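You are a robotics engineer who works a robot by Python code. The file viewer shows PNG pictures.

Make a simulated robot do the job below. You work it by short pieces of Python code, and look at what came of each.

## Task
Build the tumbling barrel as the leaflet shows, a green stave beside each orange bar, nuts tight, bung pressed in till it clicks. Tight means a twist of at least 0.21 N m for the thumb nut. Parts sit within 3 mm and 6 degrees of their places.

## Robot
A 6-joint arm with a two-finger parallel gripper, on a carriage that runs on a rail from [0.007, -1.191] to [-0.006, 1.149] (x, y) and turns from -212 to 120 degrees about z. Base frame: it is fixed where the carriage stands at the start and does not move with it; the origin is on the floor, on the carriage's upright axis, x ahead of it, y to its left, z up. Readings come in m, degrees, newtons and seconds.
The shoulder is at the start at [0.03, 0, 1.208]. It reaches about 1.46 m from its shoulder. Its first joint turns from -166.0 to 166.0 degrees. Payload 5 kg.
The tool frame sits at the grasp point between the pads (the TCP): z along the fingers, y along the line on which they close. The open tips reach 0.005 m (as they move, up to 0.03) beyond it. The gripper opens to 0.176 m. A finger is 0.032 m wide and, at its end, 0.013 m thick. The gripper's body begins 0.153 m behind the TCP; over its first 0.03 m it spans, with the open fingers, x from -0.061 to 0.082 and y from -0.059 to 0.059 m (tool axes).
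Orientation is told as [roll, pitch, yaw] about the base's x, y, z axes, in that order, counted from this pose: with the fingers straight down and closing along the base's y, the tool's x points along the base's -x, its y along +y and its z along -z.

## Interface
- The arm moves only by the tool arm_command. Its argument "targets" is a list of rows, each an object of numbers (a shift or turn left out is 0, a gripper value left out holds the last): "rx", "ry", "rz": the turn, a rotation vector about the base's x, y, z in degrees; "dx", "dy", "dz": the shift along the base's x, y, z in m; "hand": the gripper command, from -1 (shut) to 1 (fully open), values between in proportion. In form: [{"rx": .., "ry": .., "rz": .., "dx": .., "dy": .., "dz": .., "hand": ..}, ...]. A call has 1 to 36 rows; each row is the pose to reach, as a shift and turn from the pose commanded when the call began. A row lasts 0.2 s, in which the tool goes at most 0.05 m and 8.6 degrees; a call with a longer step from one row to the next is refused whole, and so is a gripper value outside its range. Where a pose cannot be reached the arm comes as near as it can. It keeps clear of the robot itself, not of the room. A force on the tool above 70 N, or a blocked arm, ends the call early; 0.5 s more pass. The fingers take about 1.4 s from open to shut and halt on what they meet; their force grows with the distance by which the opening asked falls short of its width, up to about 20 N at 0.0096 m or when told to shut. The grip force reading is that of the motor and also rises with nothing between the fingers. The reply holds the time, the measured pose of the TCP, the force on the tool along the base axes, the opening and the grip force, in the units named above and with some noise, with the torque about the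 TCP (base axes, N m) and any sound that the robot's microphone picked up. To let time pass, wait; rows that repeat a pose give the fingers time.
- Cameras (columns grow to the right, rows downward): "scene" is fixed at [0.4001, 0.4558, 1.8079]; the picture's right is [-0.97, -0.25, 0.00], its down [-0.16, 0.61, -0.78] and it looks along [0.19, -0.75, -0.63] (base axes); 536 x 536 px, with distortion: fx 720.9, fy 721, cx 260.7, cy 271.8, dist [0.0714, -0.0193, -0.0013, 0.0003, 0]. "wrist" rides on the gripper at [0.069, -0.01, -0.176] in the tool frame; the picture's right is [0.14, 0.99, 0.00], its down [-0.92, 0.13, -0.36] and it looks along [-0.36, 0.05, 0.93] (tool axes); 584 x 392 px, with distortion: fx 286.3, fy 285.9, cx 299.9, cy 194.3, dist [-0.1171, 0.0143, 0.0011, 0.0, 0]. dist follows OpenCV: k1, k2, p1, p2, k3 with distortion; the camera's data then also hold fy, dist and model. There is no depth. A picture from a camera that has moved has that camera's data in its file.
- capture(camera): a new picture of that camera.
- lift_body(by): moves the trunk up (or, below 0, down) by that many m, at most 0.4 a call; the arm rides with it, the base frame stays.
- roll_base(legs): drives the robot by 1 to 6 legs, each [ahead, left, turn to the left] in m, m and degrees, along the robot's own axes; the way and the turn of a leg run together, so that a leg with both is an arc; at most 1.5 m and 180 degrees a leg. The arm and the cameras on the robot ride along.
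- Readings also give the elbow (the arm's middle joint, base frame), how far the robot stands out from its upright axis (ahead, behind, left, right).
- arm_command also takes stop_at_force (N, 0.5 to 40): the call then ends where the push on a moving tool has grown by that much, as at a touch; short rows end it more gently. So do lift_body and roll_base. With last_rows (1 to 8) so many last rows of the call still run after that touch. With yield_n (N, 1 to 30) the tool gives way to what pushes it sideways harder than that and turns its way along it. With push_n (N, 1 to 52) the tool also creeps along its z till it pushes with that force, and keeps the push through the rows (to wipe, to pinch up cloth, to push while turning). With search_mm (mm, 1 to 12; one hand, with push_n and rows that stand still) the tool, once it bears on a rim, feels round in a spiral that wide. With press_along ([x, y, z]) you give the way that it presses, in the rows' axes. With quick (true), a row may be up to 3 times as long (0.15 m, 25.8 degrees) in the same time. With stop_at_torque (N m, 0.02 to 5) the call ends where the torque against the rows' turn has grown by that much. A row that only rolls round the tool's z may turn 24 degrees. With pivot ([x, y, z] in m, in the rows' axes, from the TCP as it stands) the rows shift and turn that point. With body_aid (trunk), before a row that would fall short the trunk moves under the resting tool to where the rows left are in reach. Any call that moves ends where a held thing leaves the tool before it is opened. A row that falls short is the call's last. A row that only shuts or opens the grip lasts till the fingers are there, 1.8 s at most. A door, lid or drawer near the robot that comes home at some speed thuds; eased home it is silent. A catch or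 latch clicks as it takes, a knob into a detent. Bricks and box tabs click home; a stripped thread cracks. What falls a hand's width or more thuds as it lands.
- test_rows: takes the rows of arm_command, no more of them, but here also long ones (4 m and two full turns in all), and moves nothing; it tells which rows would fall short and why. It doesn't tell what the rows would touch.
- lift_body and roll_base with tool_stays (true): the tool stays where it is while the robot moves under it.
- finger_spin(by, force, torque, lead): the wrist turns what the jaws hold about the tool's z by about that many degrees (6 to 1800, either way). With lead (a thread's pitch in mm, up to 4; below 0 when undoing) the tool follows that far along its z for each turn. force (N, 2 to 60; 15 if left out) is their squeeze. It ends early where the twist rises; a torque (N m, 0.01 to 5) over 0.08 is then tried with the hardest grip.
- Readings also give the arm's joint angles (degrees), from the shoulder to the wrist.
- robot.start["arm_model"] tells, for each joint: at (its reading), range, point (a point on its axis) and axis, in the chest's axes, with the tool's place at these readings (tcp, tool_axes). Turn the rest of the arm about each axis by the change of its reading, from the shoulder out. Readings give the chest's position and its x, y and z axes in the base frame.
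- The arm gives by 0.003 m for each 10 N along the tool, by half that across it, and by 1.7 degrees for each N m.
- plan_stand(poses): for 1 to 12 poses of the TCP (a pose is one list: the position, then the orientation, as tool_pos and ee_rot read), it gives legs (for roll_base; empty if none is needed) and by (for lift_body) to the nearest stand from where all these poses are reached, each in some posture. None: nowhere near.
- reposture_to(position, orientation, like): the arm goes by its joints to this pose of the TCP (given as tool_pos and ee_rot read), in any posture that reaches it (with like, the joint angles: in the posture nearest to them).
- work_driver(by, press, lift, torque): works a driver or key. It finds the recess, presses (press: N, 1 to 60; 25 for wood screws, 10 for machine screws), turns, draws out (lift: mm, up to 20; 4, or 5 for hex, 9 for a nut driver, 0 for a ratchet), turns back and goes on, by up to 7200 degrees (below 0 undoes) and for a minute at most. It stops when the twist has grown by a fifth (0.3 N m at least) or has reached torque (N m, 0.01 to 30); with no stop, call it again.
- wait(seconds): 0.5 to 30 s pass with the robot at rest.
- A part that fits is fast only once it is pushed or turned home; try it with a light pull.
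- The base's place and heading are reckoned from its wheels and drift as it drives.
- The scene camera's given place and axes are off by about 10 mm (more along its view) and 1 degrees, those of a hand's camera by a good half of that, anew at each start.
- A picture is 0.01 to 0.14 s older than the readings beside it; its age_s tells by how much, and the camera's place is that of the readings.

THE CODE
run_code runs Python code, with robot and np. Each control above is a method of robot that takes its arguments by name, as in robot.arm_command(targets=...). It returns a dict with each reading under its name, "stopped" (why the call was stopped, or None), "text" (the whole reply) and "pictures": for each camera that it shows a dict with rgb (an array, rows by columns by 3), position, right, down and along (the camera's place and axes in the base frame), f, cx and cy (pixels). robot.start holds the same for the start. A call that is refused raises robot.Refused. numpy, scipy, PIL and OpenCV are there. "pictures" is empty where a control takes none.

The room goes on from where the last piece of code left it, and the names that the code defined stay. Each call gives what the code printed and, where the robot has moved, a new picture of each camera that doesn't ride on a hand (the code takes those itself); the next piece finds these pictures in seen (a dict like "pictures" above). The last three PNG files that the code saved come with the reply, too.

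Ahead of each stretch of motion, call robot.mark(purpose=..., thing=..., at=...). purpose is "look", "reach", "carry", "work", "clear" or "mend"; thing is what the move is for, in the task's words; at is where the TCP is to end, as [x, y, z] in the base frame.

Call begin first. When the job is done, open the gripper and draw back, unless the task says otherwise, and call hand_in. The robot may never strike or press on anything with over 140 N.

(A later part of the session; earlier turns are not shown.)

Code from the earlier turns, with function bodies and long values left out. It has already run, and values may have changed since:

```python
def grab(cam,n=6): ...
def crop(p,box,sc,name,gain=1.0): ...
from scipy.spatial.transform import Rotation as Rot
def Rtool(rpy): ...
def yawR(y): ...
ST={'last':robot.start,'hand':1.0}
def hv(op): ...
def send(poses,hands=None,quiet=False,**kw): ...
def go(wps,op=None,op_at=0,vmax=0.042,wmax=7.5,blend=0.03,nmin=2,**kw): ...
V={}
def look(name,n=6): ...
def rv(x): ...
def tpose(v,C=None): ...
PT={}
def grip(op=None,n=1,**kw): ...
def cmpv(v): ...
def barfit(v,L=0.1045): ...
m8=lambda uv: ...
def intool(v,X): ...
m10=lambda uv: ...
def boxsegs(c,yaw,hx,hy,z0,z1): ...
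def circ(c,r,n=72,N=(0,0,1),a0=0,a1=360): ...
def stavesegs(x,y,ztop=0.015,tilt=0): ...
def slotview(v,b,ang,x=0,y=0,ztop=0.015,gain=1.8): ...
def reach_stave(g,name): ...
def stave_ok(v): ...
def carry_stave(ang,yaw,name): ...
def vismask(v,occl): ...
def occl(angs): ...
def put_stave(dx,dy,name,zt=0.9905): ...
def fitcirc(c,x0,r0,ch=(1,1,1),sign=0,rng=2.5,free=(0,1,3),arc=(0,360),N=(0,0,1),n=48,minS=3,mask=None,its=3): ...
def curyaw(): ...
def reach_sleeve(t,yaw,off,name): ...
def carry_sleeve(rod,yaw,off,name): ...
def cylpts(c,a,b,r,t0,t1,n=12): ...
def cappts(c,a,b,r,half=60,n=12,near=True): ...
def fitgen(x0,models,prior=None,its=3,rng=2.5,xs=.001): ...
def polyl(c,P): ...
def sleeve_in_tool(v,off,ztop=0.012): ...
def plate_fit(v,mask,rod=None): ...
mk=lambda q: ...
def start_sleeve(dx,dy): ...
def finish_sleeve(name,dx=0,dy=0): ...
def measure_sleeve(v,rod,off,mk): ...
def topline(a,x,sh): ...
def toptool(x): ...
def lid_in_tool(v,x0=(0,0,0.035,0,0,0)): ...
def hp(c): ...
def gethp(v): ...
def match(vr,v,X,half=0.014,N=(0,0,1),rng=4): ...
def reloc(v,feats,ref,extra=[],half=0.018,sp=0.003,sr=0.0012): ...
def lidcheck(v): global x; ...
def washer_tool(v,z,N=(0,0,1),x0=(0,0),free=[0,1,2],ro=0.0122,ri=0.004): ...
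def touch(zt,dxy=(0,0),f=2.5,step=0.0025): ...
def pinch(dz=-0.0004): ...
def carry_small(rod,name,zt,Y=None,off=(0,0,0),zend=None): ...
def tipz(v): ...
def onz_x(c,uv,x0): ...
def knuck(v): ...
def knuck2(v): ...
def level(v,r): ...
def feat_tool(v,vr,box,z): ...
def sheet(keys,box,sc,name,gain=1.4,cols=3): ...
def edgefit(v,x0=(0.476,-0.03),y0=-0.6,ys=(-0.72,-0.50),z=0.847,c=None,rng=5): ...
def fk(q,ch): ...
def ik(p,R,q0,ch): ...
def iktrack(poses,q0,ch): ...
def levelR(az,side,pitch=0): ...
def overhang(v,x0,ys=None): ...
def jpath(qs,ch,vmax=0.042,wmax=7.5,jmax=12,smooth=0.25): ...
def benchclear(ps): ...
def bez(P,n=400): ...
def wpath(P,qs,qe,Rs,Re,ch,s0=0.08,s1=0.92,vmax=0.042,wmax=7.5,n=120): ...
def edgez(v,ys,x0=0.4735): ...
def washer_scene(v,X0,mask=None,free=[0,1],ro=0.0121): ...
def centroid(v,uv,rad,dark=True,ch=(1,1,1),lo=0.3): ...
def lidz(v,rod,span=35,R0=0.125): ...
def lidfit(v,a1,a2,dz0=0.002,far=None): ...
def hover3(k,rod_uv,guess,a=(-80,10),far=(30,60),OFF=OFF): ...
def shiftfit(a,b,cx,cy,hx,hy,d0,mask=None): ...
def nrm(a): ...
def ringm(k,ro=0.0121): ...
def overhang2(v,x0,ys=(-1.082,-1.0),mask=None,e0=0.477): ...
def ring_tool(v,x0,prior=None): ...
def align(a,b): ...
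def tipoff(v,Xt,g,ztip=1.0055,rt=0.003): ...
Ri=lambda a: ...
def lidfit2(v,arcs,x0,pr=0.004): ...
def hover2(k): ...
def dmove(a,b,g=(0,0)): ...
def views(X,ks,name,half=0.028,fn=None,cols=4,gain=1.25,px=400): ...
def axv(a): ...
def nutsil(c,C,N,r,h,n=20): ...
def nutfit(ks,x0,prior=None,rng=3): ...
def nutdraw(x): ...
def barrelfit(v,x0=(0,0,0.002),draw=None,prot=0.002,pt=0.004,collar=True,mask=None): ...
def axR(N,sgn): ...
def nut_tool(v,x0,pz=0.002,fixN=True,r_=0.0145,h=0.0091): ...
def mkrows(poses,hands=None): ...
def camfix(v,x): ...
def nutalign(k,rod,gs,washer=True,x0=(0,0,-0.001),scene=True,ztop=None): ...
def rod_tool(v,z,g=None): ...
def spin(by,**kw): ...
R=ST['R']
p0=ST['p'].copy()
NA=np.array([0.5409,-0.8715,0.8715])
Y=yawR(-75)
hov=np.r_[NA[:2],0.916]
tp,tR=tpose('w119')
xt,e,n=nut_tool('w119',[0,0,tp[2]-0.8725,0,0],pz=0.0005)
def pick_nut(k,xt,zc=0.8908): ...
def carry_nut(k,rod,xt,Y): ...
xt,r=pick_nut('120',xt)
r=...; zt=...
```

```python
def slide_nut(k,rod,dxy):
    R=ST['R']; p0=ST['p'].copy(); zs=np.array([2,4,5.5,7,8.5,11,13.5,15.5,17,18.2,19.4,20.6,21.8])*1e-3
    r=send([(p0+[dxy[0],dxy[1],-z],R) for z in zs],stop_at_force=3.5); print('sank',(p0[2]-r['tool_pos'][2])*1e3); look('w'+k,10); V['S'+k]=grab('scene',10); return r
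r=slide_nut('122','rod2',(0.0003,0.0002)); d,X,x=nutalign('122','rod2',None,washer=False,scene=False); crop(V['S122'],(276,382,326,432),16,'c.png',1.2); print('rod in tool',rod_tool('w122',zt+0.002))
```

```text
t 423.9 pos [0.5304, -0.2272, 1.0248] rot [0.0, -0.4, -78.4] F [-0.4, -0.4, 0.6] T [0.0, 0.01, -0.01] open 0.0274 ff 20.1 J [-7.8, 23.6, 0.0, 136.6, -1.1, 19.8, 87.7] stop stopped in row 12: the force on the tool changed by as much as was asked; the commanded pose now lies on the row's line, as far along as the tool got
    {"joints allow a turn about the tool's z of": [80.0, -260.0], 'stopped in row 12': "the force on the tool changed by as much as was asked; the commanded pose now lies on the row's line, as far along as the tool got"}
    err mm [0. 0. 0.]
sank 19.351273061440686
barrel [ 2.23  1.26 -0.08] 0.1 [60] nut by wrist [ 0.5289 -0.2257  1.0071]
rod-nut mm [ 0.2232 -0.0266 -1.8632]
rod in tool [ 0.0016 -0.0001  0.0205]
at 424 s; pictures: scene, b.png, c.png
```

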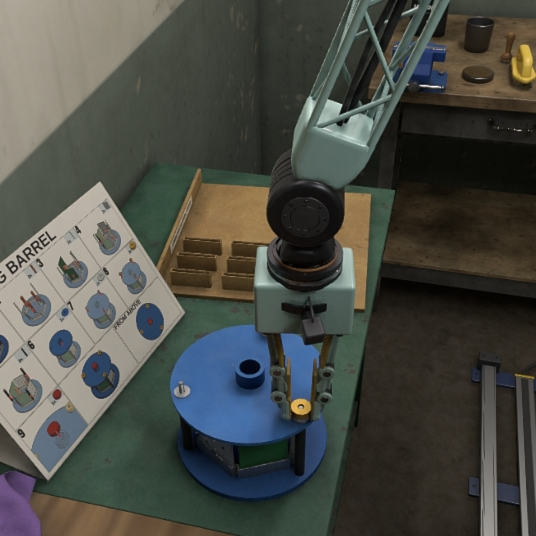

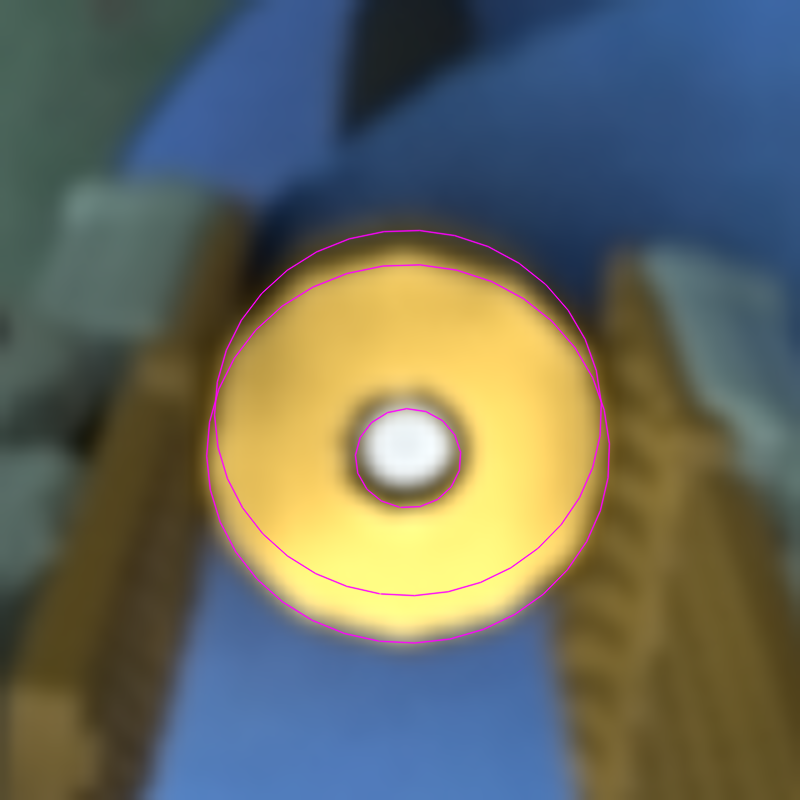

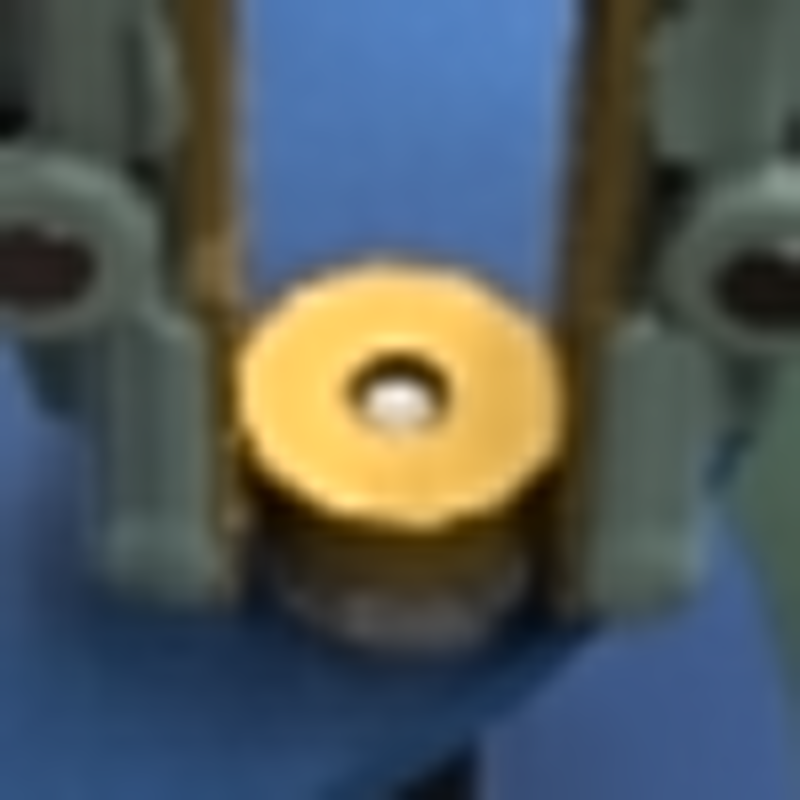

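```python
def centre_spin(k,e_):
    R=ST['R']; p0=ST['p'].copy(); q=p0+R@np.array([e_[0]*0.85,e_[1]*0.85,0]); q[2]=1.0265
    robot.mark(purpose='work',thing='thumb nut',at=(q-[0,0,0.005]).tolist())
    r=send([(p0,R),(q,R)],[hv(0.036)]*2); look('w'+k,8); e2=rod_tool('w'+k,r['tool_pos'][2]-1.0055); print('rod in tool',e2); return e2
e2=centre_spin('123',(0.0016,-0.0001))
if np.hypot(*e2[:2])<0.001:
    r=spin(1800,force=15,torque=0.32,lead=1.25); look('w124',8); V['S124']=grab('scene',10)
    crop(V['w124'],(260,140,340,220),10,'a.png',1.0); print(shiftfit('S119','S124',182,388,10,10,(0,0)))
```

```text
t 425.2 pos [0.5296, -0.2259, 1.0258] rot [0.0, -0.4, -78.4] F [-1.0, -0.6, -0.4] T [-0.03, 0.03, 0.01] open 0.0358 ff 0.1 J [-8.0, 23.5, 0.0, 136.6, -1.2, 20.0, 88.0] stop None
    {"joints allow a turn about the tool's z of": [80.0, -260.0]}
    err mm [-0.4341 -0.0126 -0.7   ]
rod in tool [ 0.     -0.0001  0.0203]
t: 490.6
tool_pos: [0.529, -0.2235, 1.0201]
ee_rot: [-0.2, -0.6, -139.1]
force: [0.7, -0.1, 0.8]
mean force: [0.16, -0.05, -0.04]
wrist_torque: [-0.03, 0.01, 0.01]
opening: 0.042
finger_force: 0.1
joint angles: [-7.8, 24.3, 0.0, 136.3, -0.2, 20.1, 147.5]
elbow: [0.3371, -0.2528, 1.7851]
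trunk travel left (down, up): [-0.175, 0.175]
robot x, y, heading: [0.0029, -0.2986, -0.1]
stands out: [0.6, 0.247, 1.677, 1.124]
chest position: [0.0014, -0.2959, 1.2076]
chest axes: [[1.0, 0.0074, 0.0], [-0.0074, 1.0, 0.0], [0.0, 0.0, 1.0]]
fingers rolled: 1140.0
strokes: 7
(array([ 0.0135, -0.0112]), np.float64(2.362886782792728))
at 491 s; pictures: scene, a.png
```

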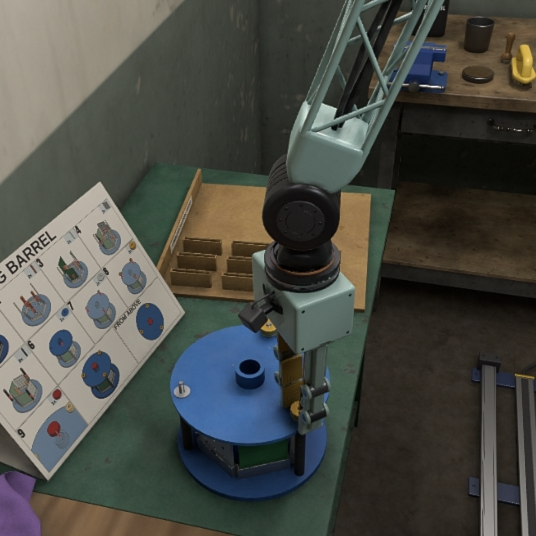

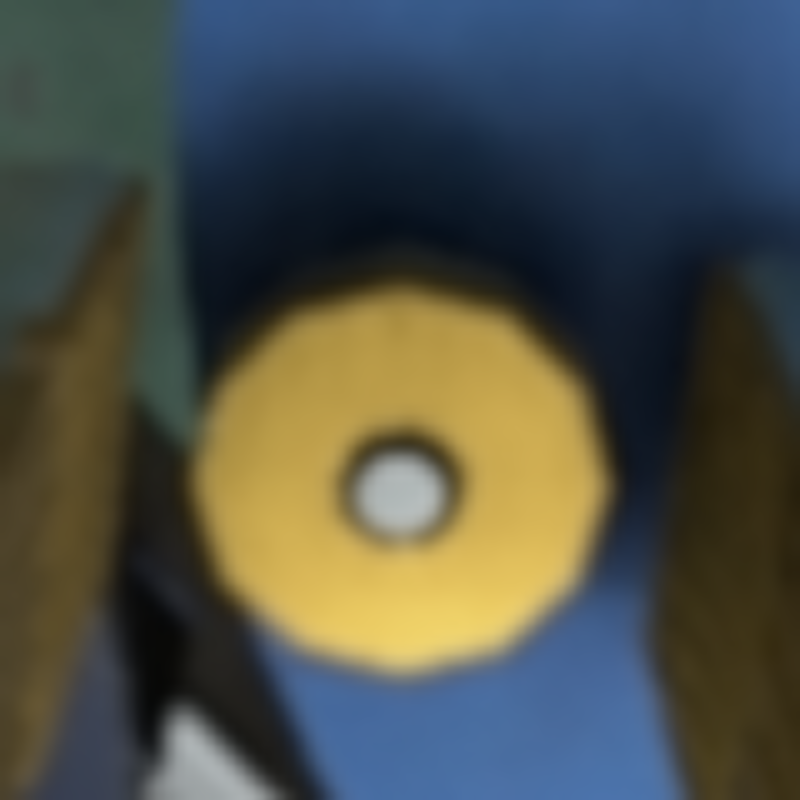

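```python
e2=rod_tool('w124',0.0150); print(e2)
if np.hypot(*e2[:2])<0.0013:
    r=spin(900,force=15,torque=0.32,lead=1.25); look('w125',8); V['S125']=grab('scene',10)
    crop(V['w125'],(260,140,340,220),10,'a.png',1.0); print(shiftfit('S119','S125',182,388,10,10,(0,0))); crop(V['S125'],(276,382,326,432),16,'c.png',1.2)
```

```text
[-0.0001 -0.0003  0.015 ]
t: 522.3
tool_pos: [0.5298, -0.2264, 1.0181]
ee_rot: [-0.2, 1.2, -57.8]
force: [0.2, 0.1, -0.6]
mean force: [-0.04, 0.11, 0.13]
wrist_torque: [-0.03, -0.01, -0.01]
opening: 0.042
finger_force: 0.1
joint angles: [-7.0, 24.4, 0.0, 136.4, 3.1, 19.9, 62.3]
elbow: [0.3372, -0.259, 1.78]
trunk travel left (down, up): [-0.175, 0.175]
robot x, y, heading: [0.0029, -0.2986, -0.1]
stands out: [0.603, 0.247, 1.677, 1.124]
chest position: [0.0014, -0.2959, 1.2076]
chest axes: [[1.0, 0.0074, 0.0], [-0.0074, 1.0, 0.0], [0.0, 0.0, 1.0]]
fingers rolled: 327.0
strokes: 4
stopped: the twist at the wrist rose to the torque asked for
(array([ 0.0168, -0.0053]), np.float64(2.445828310992141))
at 522 s; pictures: scene, a.png, c.png
```

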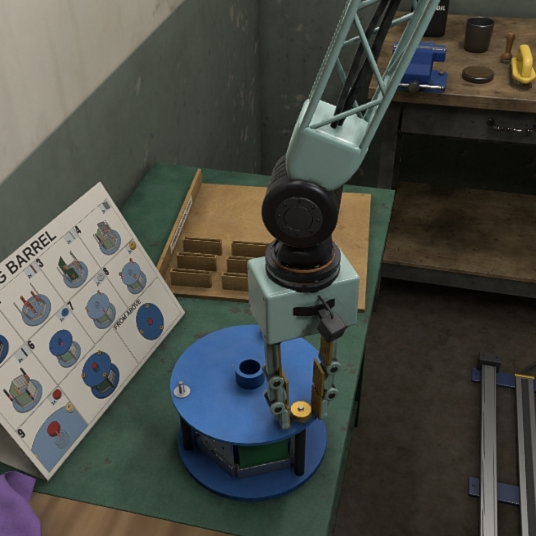

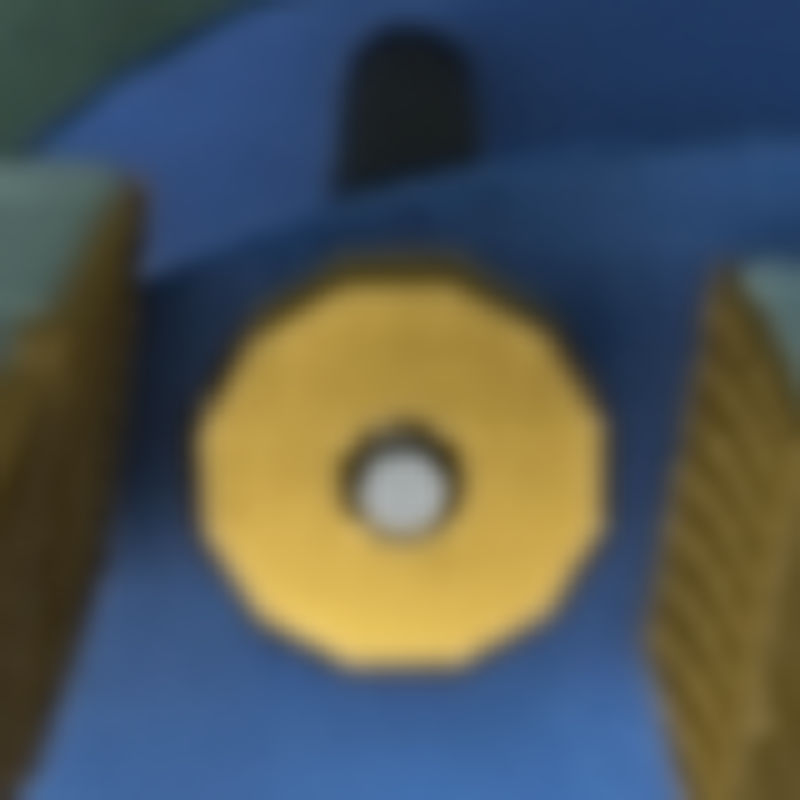

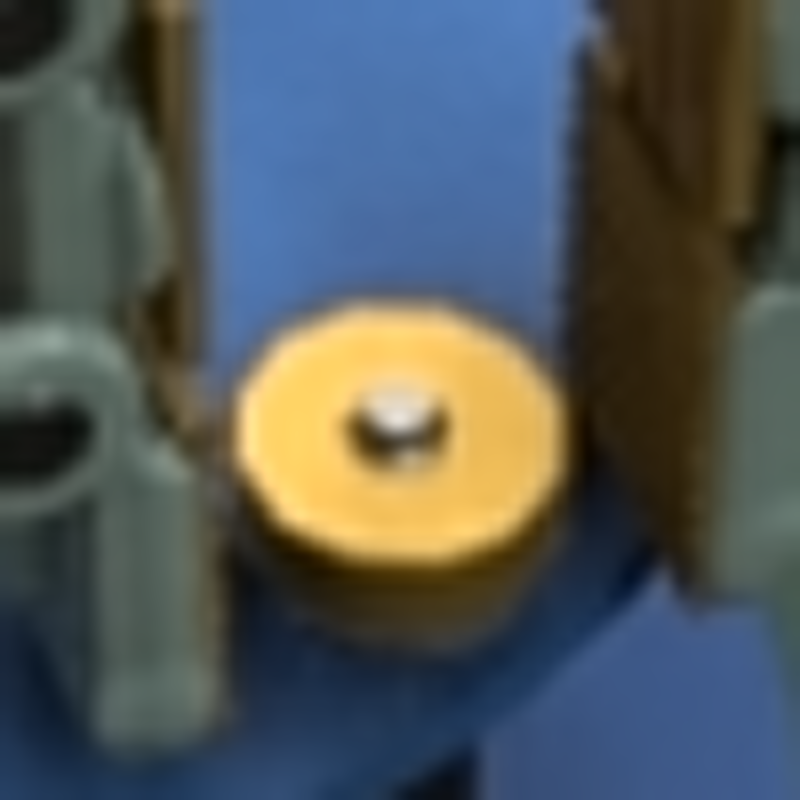

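```python
ST['R']=Rtool(ST['last']['ee_rot']); R=ST['R']; p0=ST['p'].copy(); NB=np.array([0.6051,-0.9518,0.8717]); Y=yawR(-112); hov=np.r_[NB[:2],0.916]
robot.mark(purpose='reach',thing='thumb nut',at=[NB[0],NB[1],0.891])
r=go([(p0+[0,0,0.06],yawR(-58)),(np.array([0.55,-0.42,1.095]),yawR(-72)),(hov+[-0.005,0.04,0.075],Y),(hov+[0,0,0.028],Y),(hov,Y)],blend=0.022)
look('w126',8); V['S126']=grab('scene',8); crop(V['w126'],(200,100,400,260),5,'a.png',1.1)
tp,tR=tpose('w126'); xt,e,n=nut_tool('w126',[0,0,tp[2]-0.8725,0,0],pz=0.0005); print(xt,e,n)
crop(V['S126'],(160,310,340,450),5,'c.png',1.1)
```

```text
t 527.2 pos [0.6056, -0.9509, 0.9175] rot [-0.3, 0.1, -111.9] F [0.4, 0.9, -0.3] T [-0.01, -0.01, -0.02] open 0.042 ff 0.3 J [49.2, 51.1, 0.0, 88.7, 0.0, 40.4, 63.2] stop None
    {"joints allow a turn about the tool's z of": [110.0, -230.0]}
    err mm [0.5 0.9 1.5]
[-0.0018  0.      0.046  -0.0075  0.0016] 0.4 [28, 24]
at 527 s; pictures: scene, a.png, b.png, c.png
```

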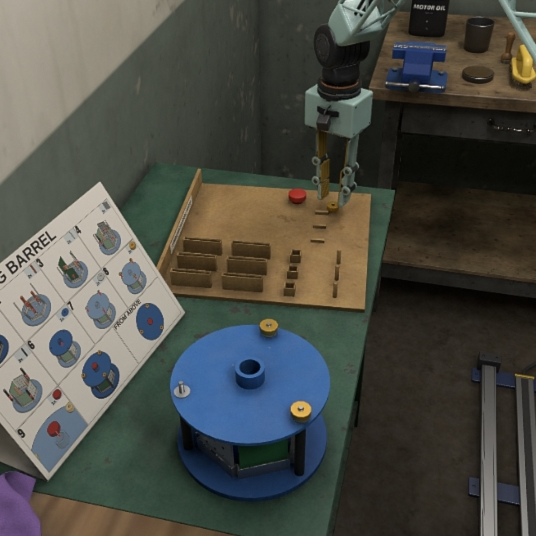

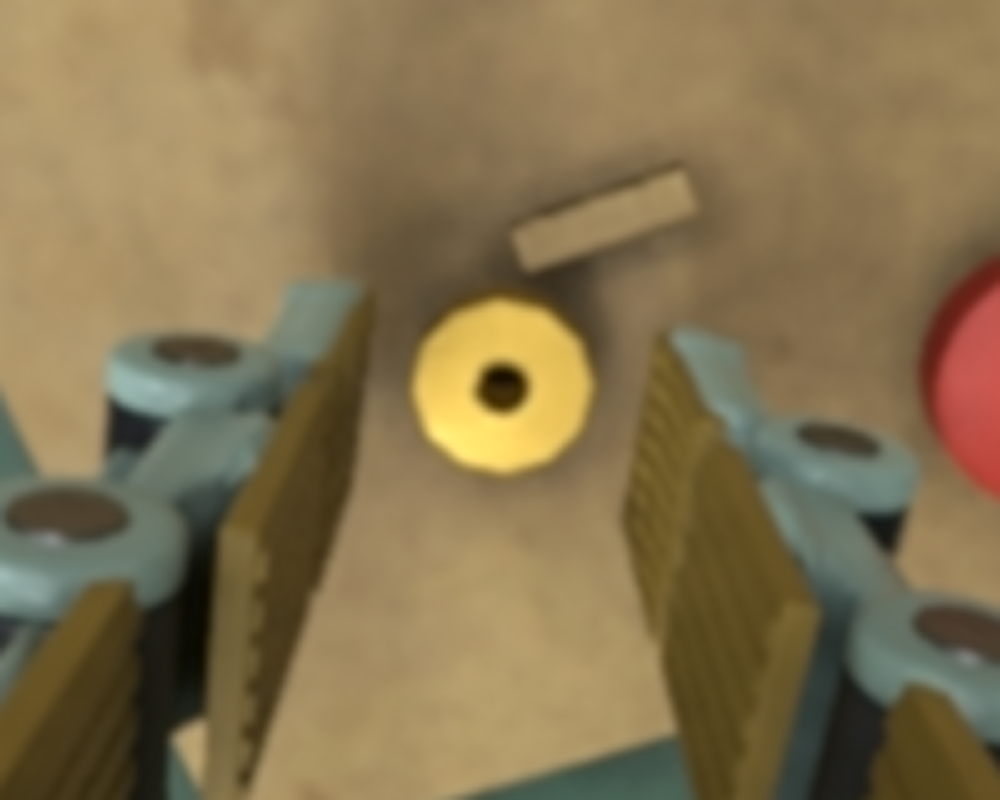

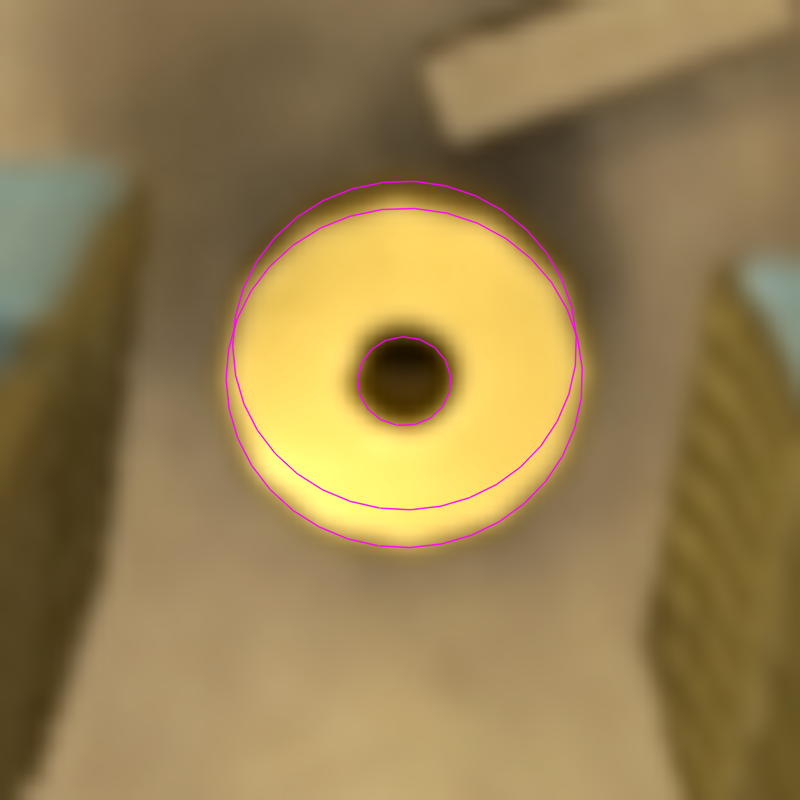

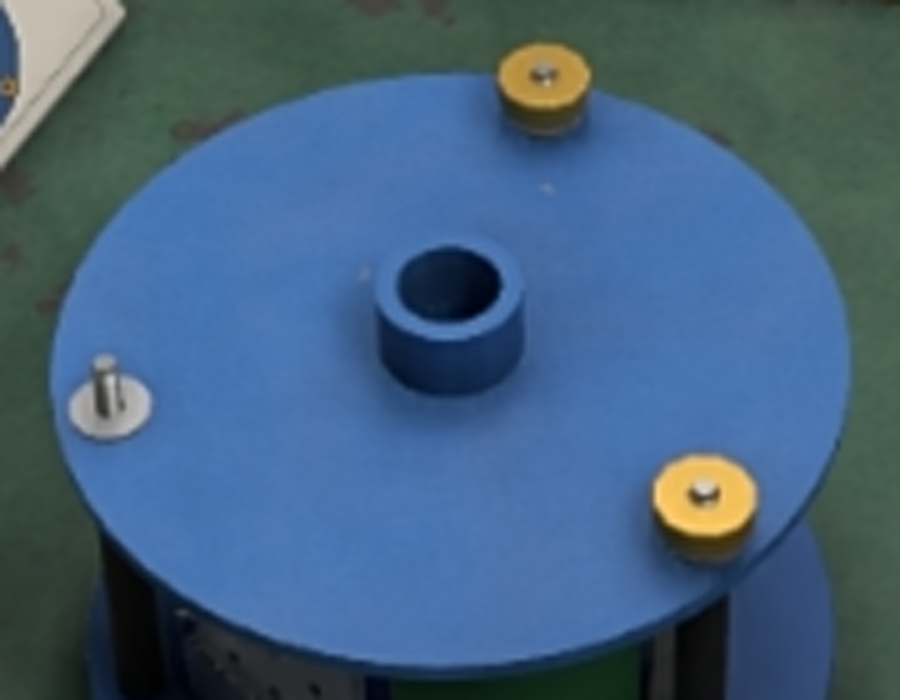

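```python
xt,r=pick_nut('127',xt*np.array([0.45,1,1,1,1]),zc=0.8912)
if 0.027<r['opening']<0.030:
    zt=xt[2]; r=carry_nut('128','rod1',xt,yawR(-66)); d,X,x=nutalign('128','rod1',None); barrelfit('w128',x0=x[:3],draw='a.png'); crop(V['S128'],(156,347,206,397),16,'c.png',1.2)
```

```text
t 529.1 pos [0.6053, -0.951, 0.892] rot [-0.1, 0.0, -111.9] F [-0.3, -0.2, 0.3] T [0.02, -0.01, 0.0] open 0.0298 ff 19.7 J [49.2, 52.7, 0.0, 89.1, -0.1, 38.3, 63.2] stop None
    {'mean force': [-0.28, 0.07, -0.09], "joints allow a turn about the tool's z of": [110.0, -230.0]}
    err mm [0.4615 1.5643 0.8   ]
[-0.0008 -0.0003  0.0193 -0.0531  0.0023] 0.3 [28, 24]
t 534.0 pos [0.71, -0.2298, 1.0454] rot [0.2, -0.2, -65.9] F [0.7, -0.1, -0.6] T [0.04, -0.05, -0.03] open 0.0298 ff 19.5 J [-5.2, 31.2, 0.0, 114.0, 0.0, 34.6, 71.5] stop None
    {"joints allow a turn about the tool's z of": [100.0, -240.0]}
    err mm [ 0.6251 -0.2284  0.3552]
barrel [ 0.46  0.41 -0.61] 0.1 [95, 40] nut by wrist [ 0.7099 -0.23    1.0278]
nut tri [ 0.71   -0.2305  1.0264] [0.0002, 0.0002] in tool [-0.0013 -0.0004  0.0209]
washer [ 0.7087 -0.2295] 0.09 [23] washer-nut mm [-1.2455  1.0495]
rod-nut mm [ -0.5514   0.1306 -21.1697]
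at 534 s; pictures: scene, b.png, a.png, c.png
```

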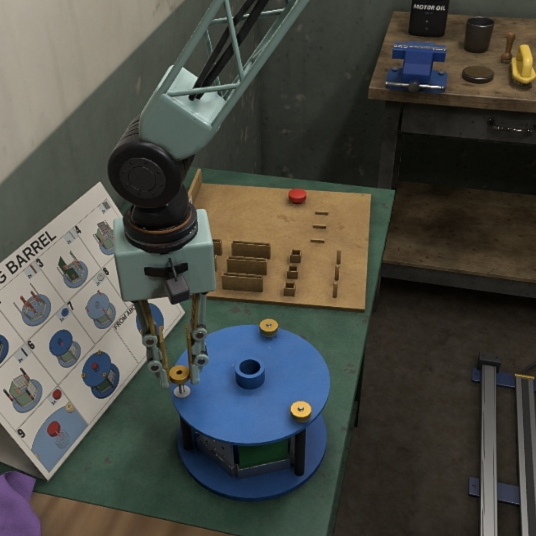

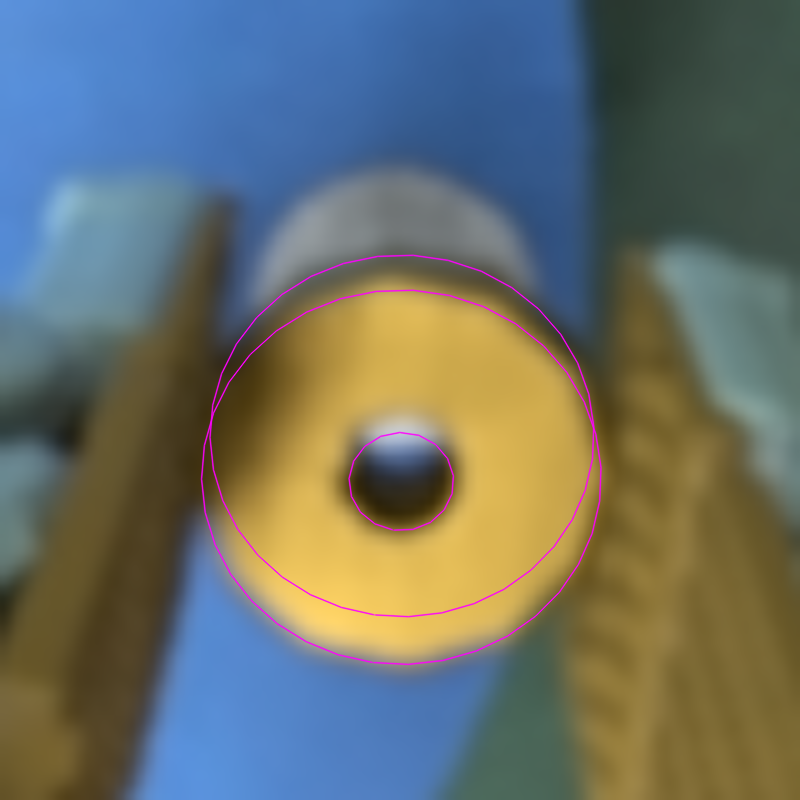

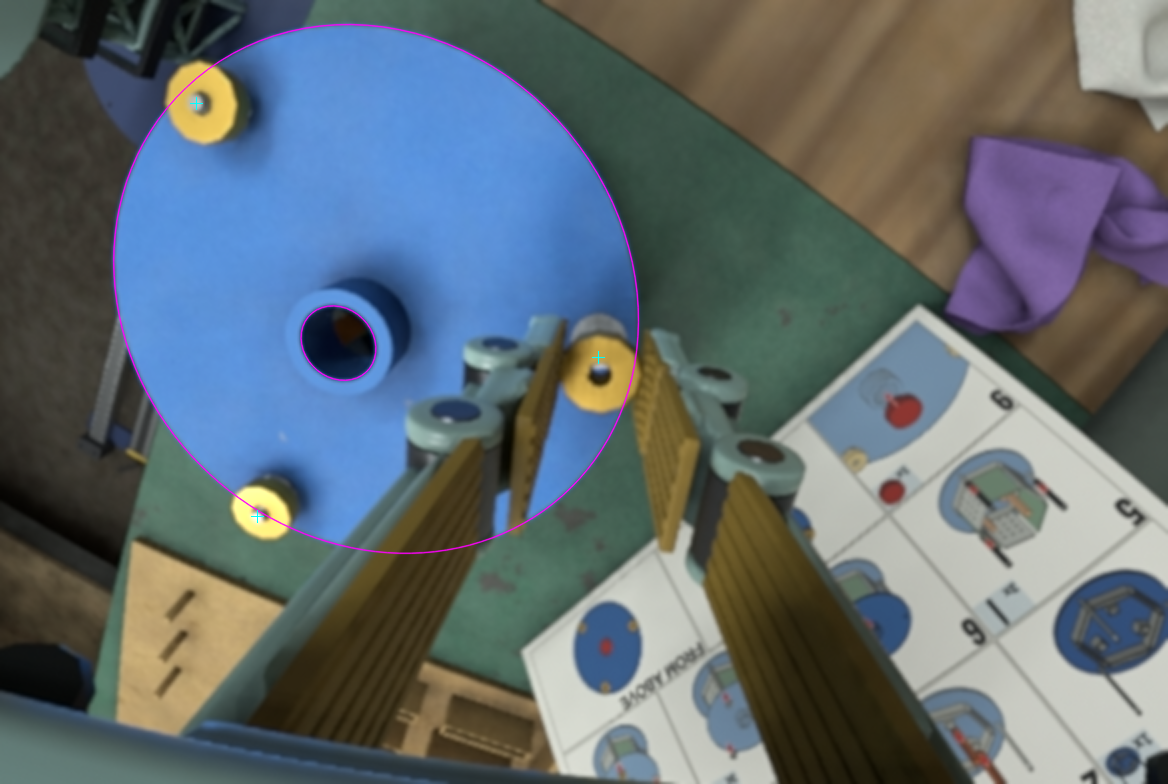

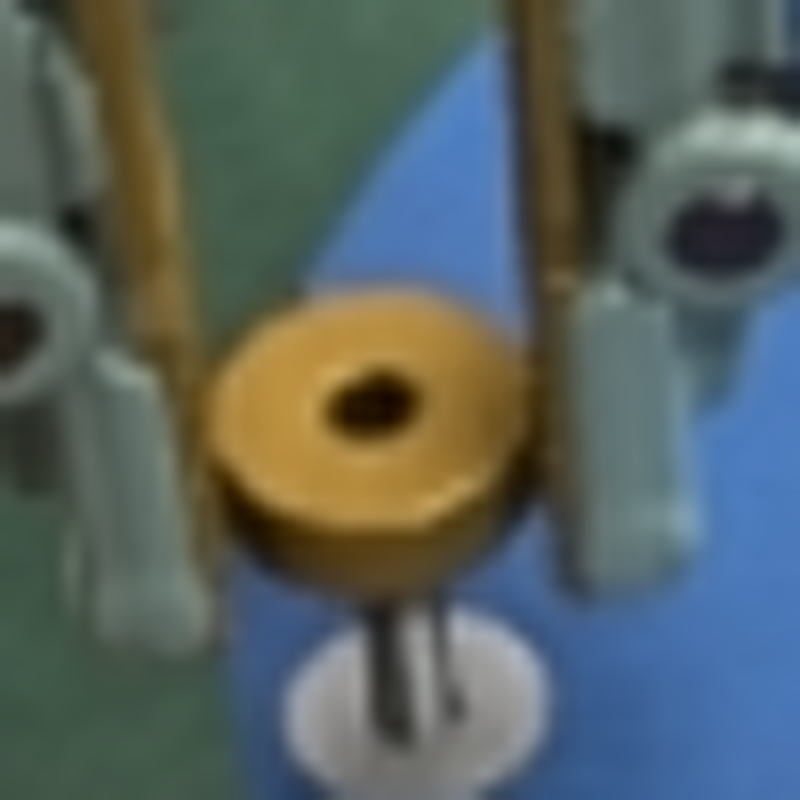

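```python
r=slide_nut('129','rod1',(-0.0006,0.0002)); d,X,x=nutalign('129','rod1',None,washer=False,scene=False); crop(V['S129'],(156,357,206,407),16,'c.png',1.2); e_=rod_tool('w129',r['tool_pos'][2]-1.0050); print('rod in tool',e_)
```

```text
t 536.1 pos [0.7082, -0.2289, 1.0338] rot [0.1, -0.2, -65.9] F [0.7, -0.6, -0.3] T [-0.06, -0.01, -0.01] open 0.0298 ff 20.0 J [-5.3, 32.1, 0.0, 114.5, 0.0, 33.3, 71.7] stop stopped in row 8: the force on the tool changed by as much as was asked; the commanded pose now lies on the row's line, as far along as the tool got
    {"joints allow a turn about the tool's z of": [100.0, -240.0], 'stopped in row 8': "the force on the tool changed by as much as was asked; the commanded pose now lies on the row's line, as far along as the tool got"}
    err mm [0. 0. 0.]
sank 11.24476078643366
barrel [-0.23  0.84 -0.1 ] 0.1 [92, 40] nut by wrist [ 0.7088 -0.2295  1.0157]
rod-nut mm [  0.6237  -0.9114 -10.4541]
rod in tool [-0.002   0.0002  0.0288]
at 536 s; pictures: scene, b.png, c.png
```

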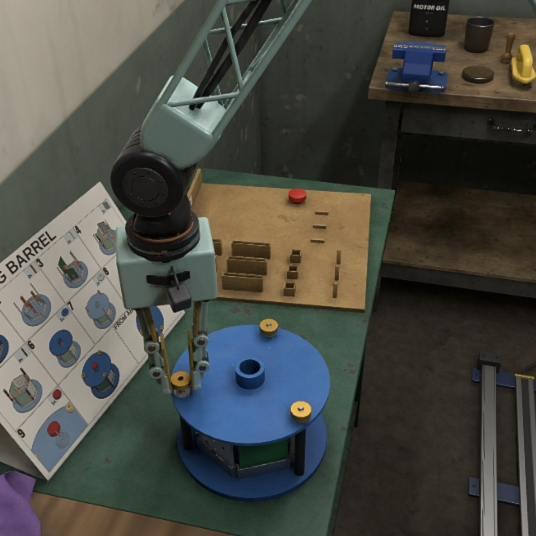

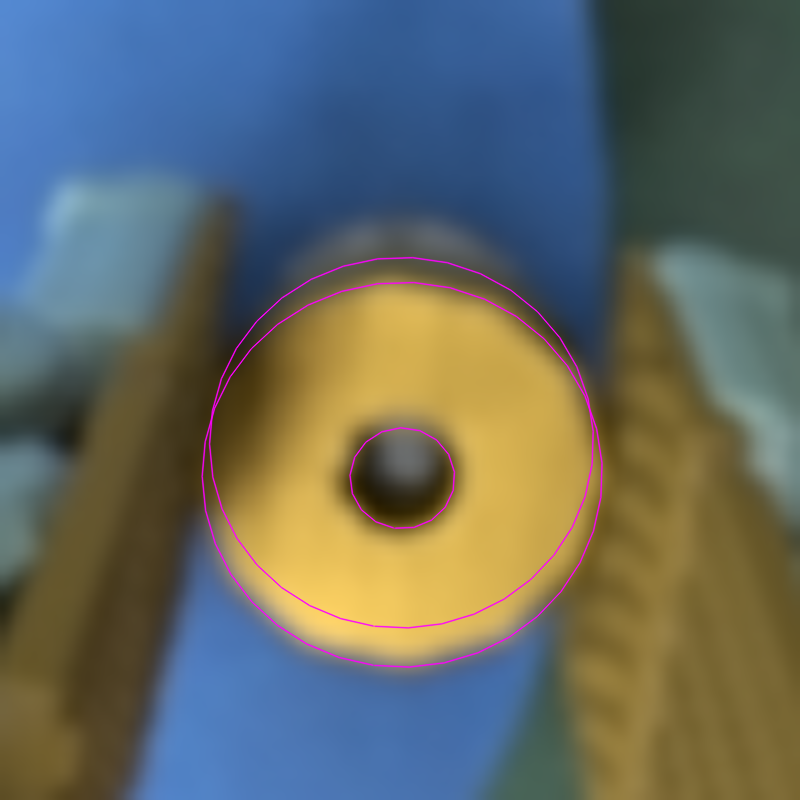

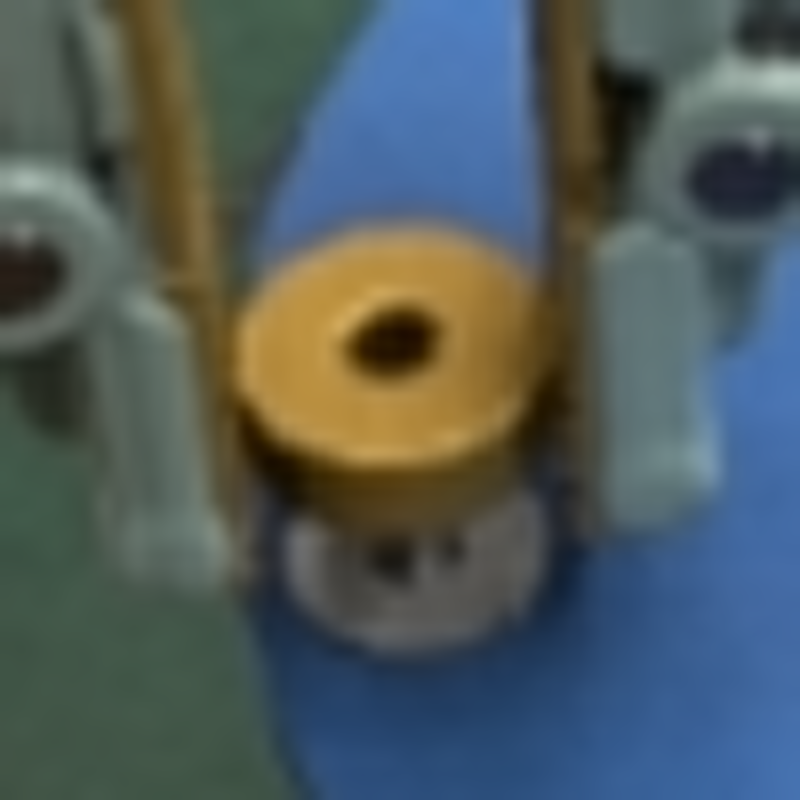

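```python
p=look('w130',10); V['S130']=grab('scene',10)
from PIL import Image
Image.fromarray(np.clip(p['rgb'],0,255).astype(np.uint8)).resize((1168,784),Image.BICUBIC).save('a.png')
Image.fromarray(np.clip(V['S130']['rgb'],0,255).astype(np.uint8)).resize((1072,1072),Image.BICUBIC).save('b.png')
print(ST['last']['text'])
```

```text
t: 536.1
tool_pos: [0.7082, -0.2289, 1.0338]
ee_rot: [0.1, -0.2, -65.9]
force: [0.7, -0.6, -0.3]
wrist_torque: [-0.06, -0.01, -0.01]
opening: 0.0298
finger_force: 20.0
joint angles: [-5.3, 32.1, 0.0, 114.5, 0.0, 33.3, 71.7]
elbow: [0.412, -0.2563, 1.7353]
joints allow a turn about the tool's z of: [100.0, -240.0]
trunk travel left (down, up): [-0.175, 0.175]
robot x, y, heading: [0.0029, -0.2986, -0.1]
stands out: [0.777, 0.247, 1.677, 1.124]
chest position: [0.0014, -0.2959, 1.2076]
chest axes: [[1.0, 0.0075, 0.0], [-0.0075, 1.0, 0.0], [0.0, 0.0, 1.0]]
stopped in row 8: the force on the tool changed by as much as was asked; the commanded pose now lies on the row's line, as far along as the tool got
at 536 s; pictures: a.png, b.png
```

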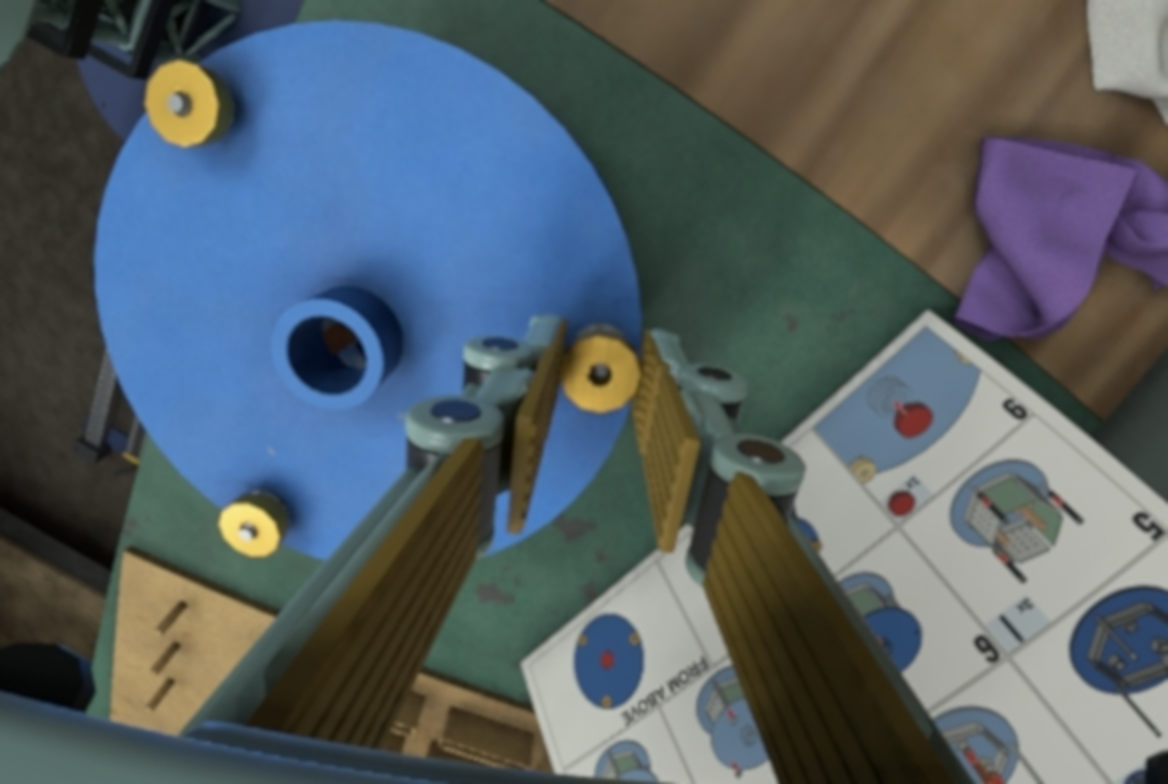

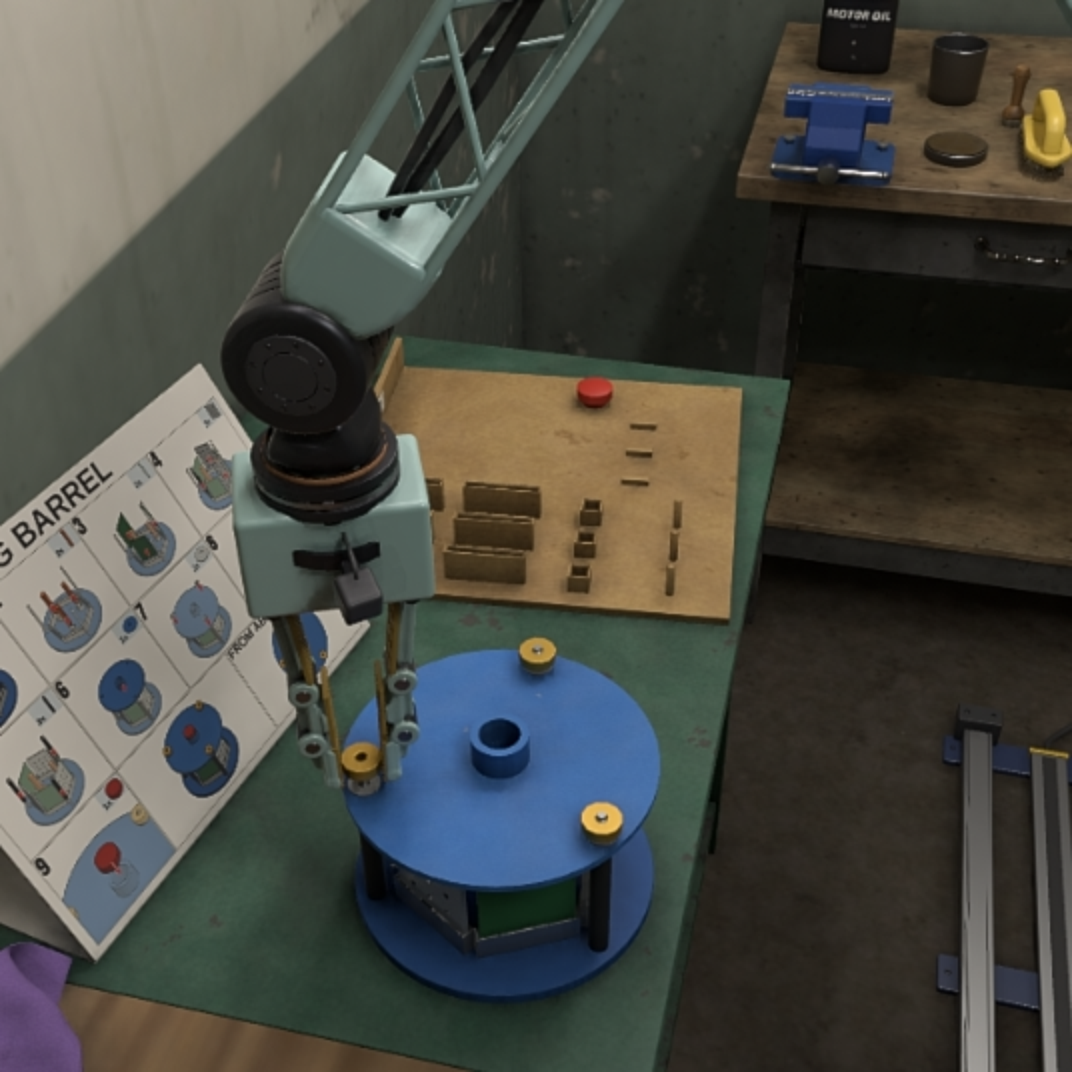

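```python
R=ST['R']; p0=ST['p'].copy()
robot.mark(purpose='carry',thing='thumb nut',at=[p0[0]+0.0005,p0[1]-0.0008,1.025])
zs=np.array([0.3,1.2,2.5,4,5.5,6.8,8,9.2,10.4])*1e-3
r=send([(p0+[0.0005*min(1,(i+1)/2),-0.0008*min(1,(i+1)/2),-z],R) for i,z in enumerate(zs)],stop_at_force=4.0)
print('sank',(p0[2]-r['tool_pos'][2])*1e3); look('w131',10); V['S131']=grab('scene',10)
views(np.array([0.7094,-0.2304,1.005]),['w130','w131','S130','S131'],'a.png',half=0.03)
```

```text
t 538.2 pos [0.7093, -0.2294, 1.0265] rot [0.2, -0.2, -65.9] F [1.0, -0.1, -2.7] T [0.03, -0.01, 0.02] open 0.0298 ff 19.8 J [-5.3, 32.6, 0.0, 114.8, 0.0, 32.4, 71.6] stop stopped in row 8: the force on the tool changed by as much as was asked; the commanded pose now lies on the row's line, as far along as the tool got
    {"joints allow a turn about the tool's z of": [100.0, -240.0], 'stopped in row 8': "the force on the tool changed by as much as was asked; the commanded pose now lies on the row's line, as far along as the tool got"}
    err mm [0. 0. 0.]
sank 7.300000000000084
at 538 s; pictures: scene, a.png
```

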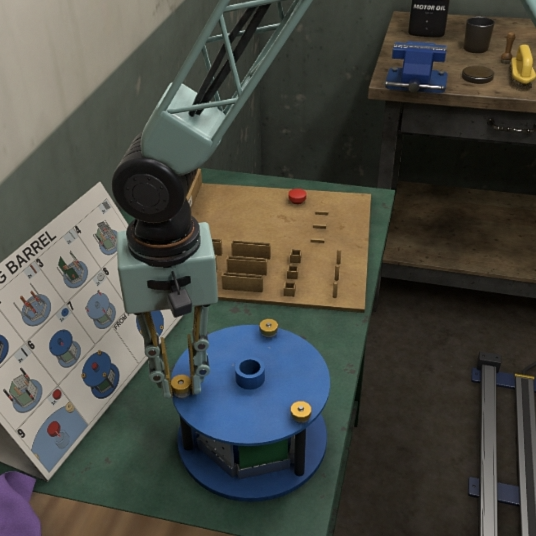

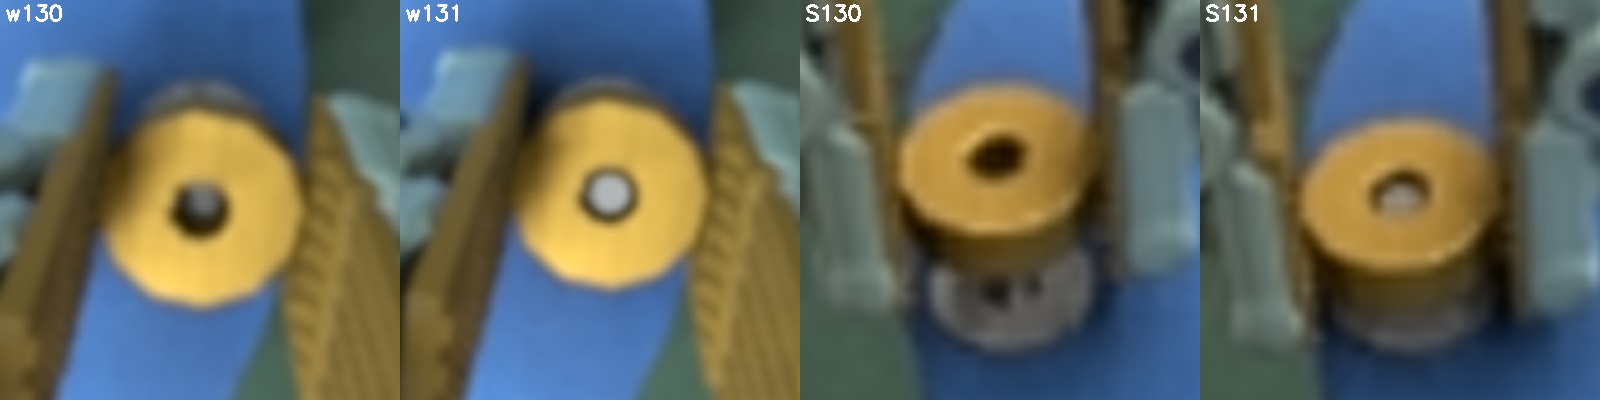

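```python
e=rod_tool('w131',1.0265-1.0055); print(e)
for k in sorted([k for k in V if k.startswith('w12')]): print(k,V[k].get('tp'),V[k].get('op'))
```

```text
[-0.0008 -0.0001  0.021 ]
w12 [ 0.5769 -0.3438  1.0254] 0.005
w120 [ 0.5431 -0.8736  0.8906] 0.0274
w121 [ 0.5291 -0.227   1.0436] 0.0274
w122 [ 0.5304 -0.2272  1.0248] 0.0274
w123 [ 0.5296 -0.2259  1.0258] 0.0358
w124 [ 0.529  -0.2235  1.0201] 0.042
w125 [ 0.5298 -0.2264  1.0181] 0.042
w126 [ 0.6056 -0.9509  0.9175] 0.042
w127 [ 0.6053 -0.951   0.892 ] 0.0298
w128 [ 0.71   -0.2298  1.0454] 0.0298
w129 [ 0.7082 -0.2289  1.0338] 0.0298
at 538 s; pictures: none, as the robot has not moved
```

```python
e2=centre_spin('132',(-0.0008,-0.0001))
if np.hypot(e2[0],e2[1])<0.0012:
    r=spin(1800,force=15,torque=0.32,lead=1.25)
    look('w133',8); V['S133']=grab('scene',8)
    views(np.array([0.7094,-0.2304,1.005]),['w132','w133','S131','S133'],'a.png',half=0.03)
```

```text
t 538.9 pos [0.7086, -0.2299, 1.0259] rot [0.2, -0.1, -65.9] F [-0.7, -0.3, -0.6] T [-0.05, -0.03, -0.01] open 0.0354 ff 0.1 J [-5.3, 32.6, 0.0, 114.7, 0.0, 32.5, 71.6] stop None
    {"joints allow a turn about the tool's z of": [100.0, -240.0]}
    err mm [-0.8989  0.1558 -0.6   ]
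rod in tool [-0.0001 -0.0003  0.0204]
t: 606.8
tool_pos: [0.7094, -0.2293, 1.0208]
ee_rot: [0.1, 0.2, -146.8]
force: [0.0, 0.3, -0.2]
mean force: [0.12, 0.31, 0.03]
wrist_torque: [-0.02, -0.01, 0.01]
opening: 0.0448
finger_force: 0.1
joint angles: [-5.2, 33.0, 0.0, 114.9, 0.0, 32.0, 152.4]
elbow: [0.4231, -0.2571, 1.7275]
trunk travel left (down, up): [-0.175, 0.175]
robot x, y, heading: [0.0029, -0.2986, -0.1]
stands out: [0.782, 0.247, 1.677, 1.124]
chest position: [0.0014, -0.2959, 1.2076]
chest axes: [[1.0, 0.0074, 0.0], [-0.0074, 1.0, 0.0], [0.0, 0.0, 1.0]]
fingers rolled: 1160.0
strokes: 7
at 607 s; pictures: scene, a.png
```

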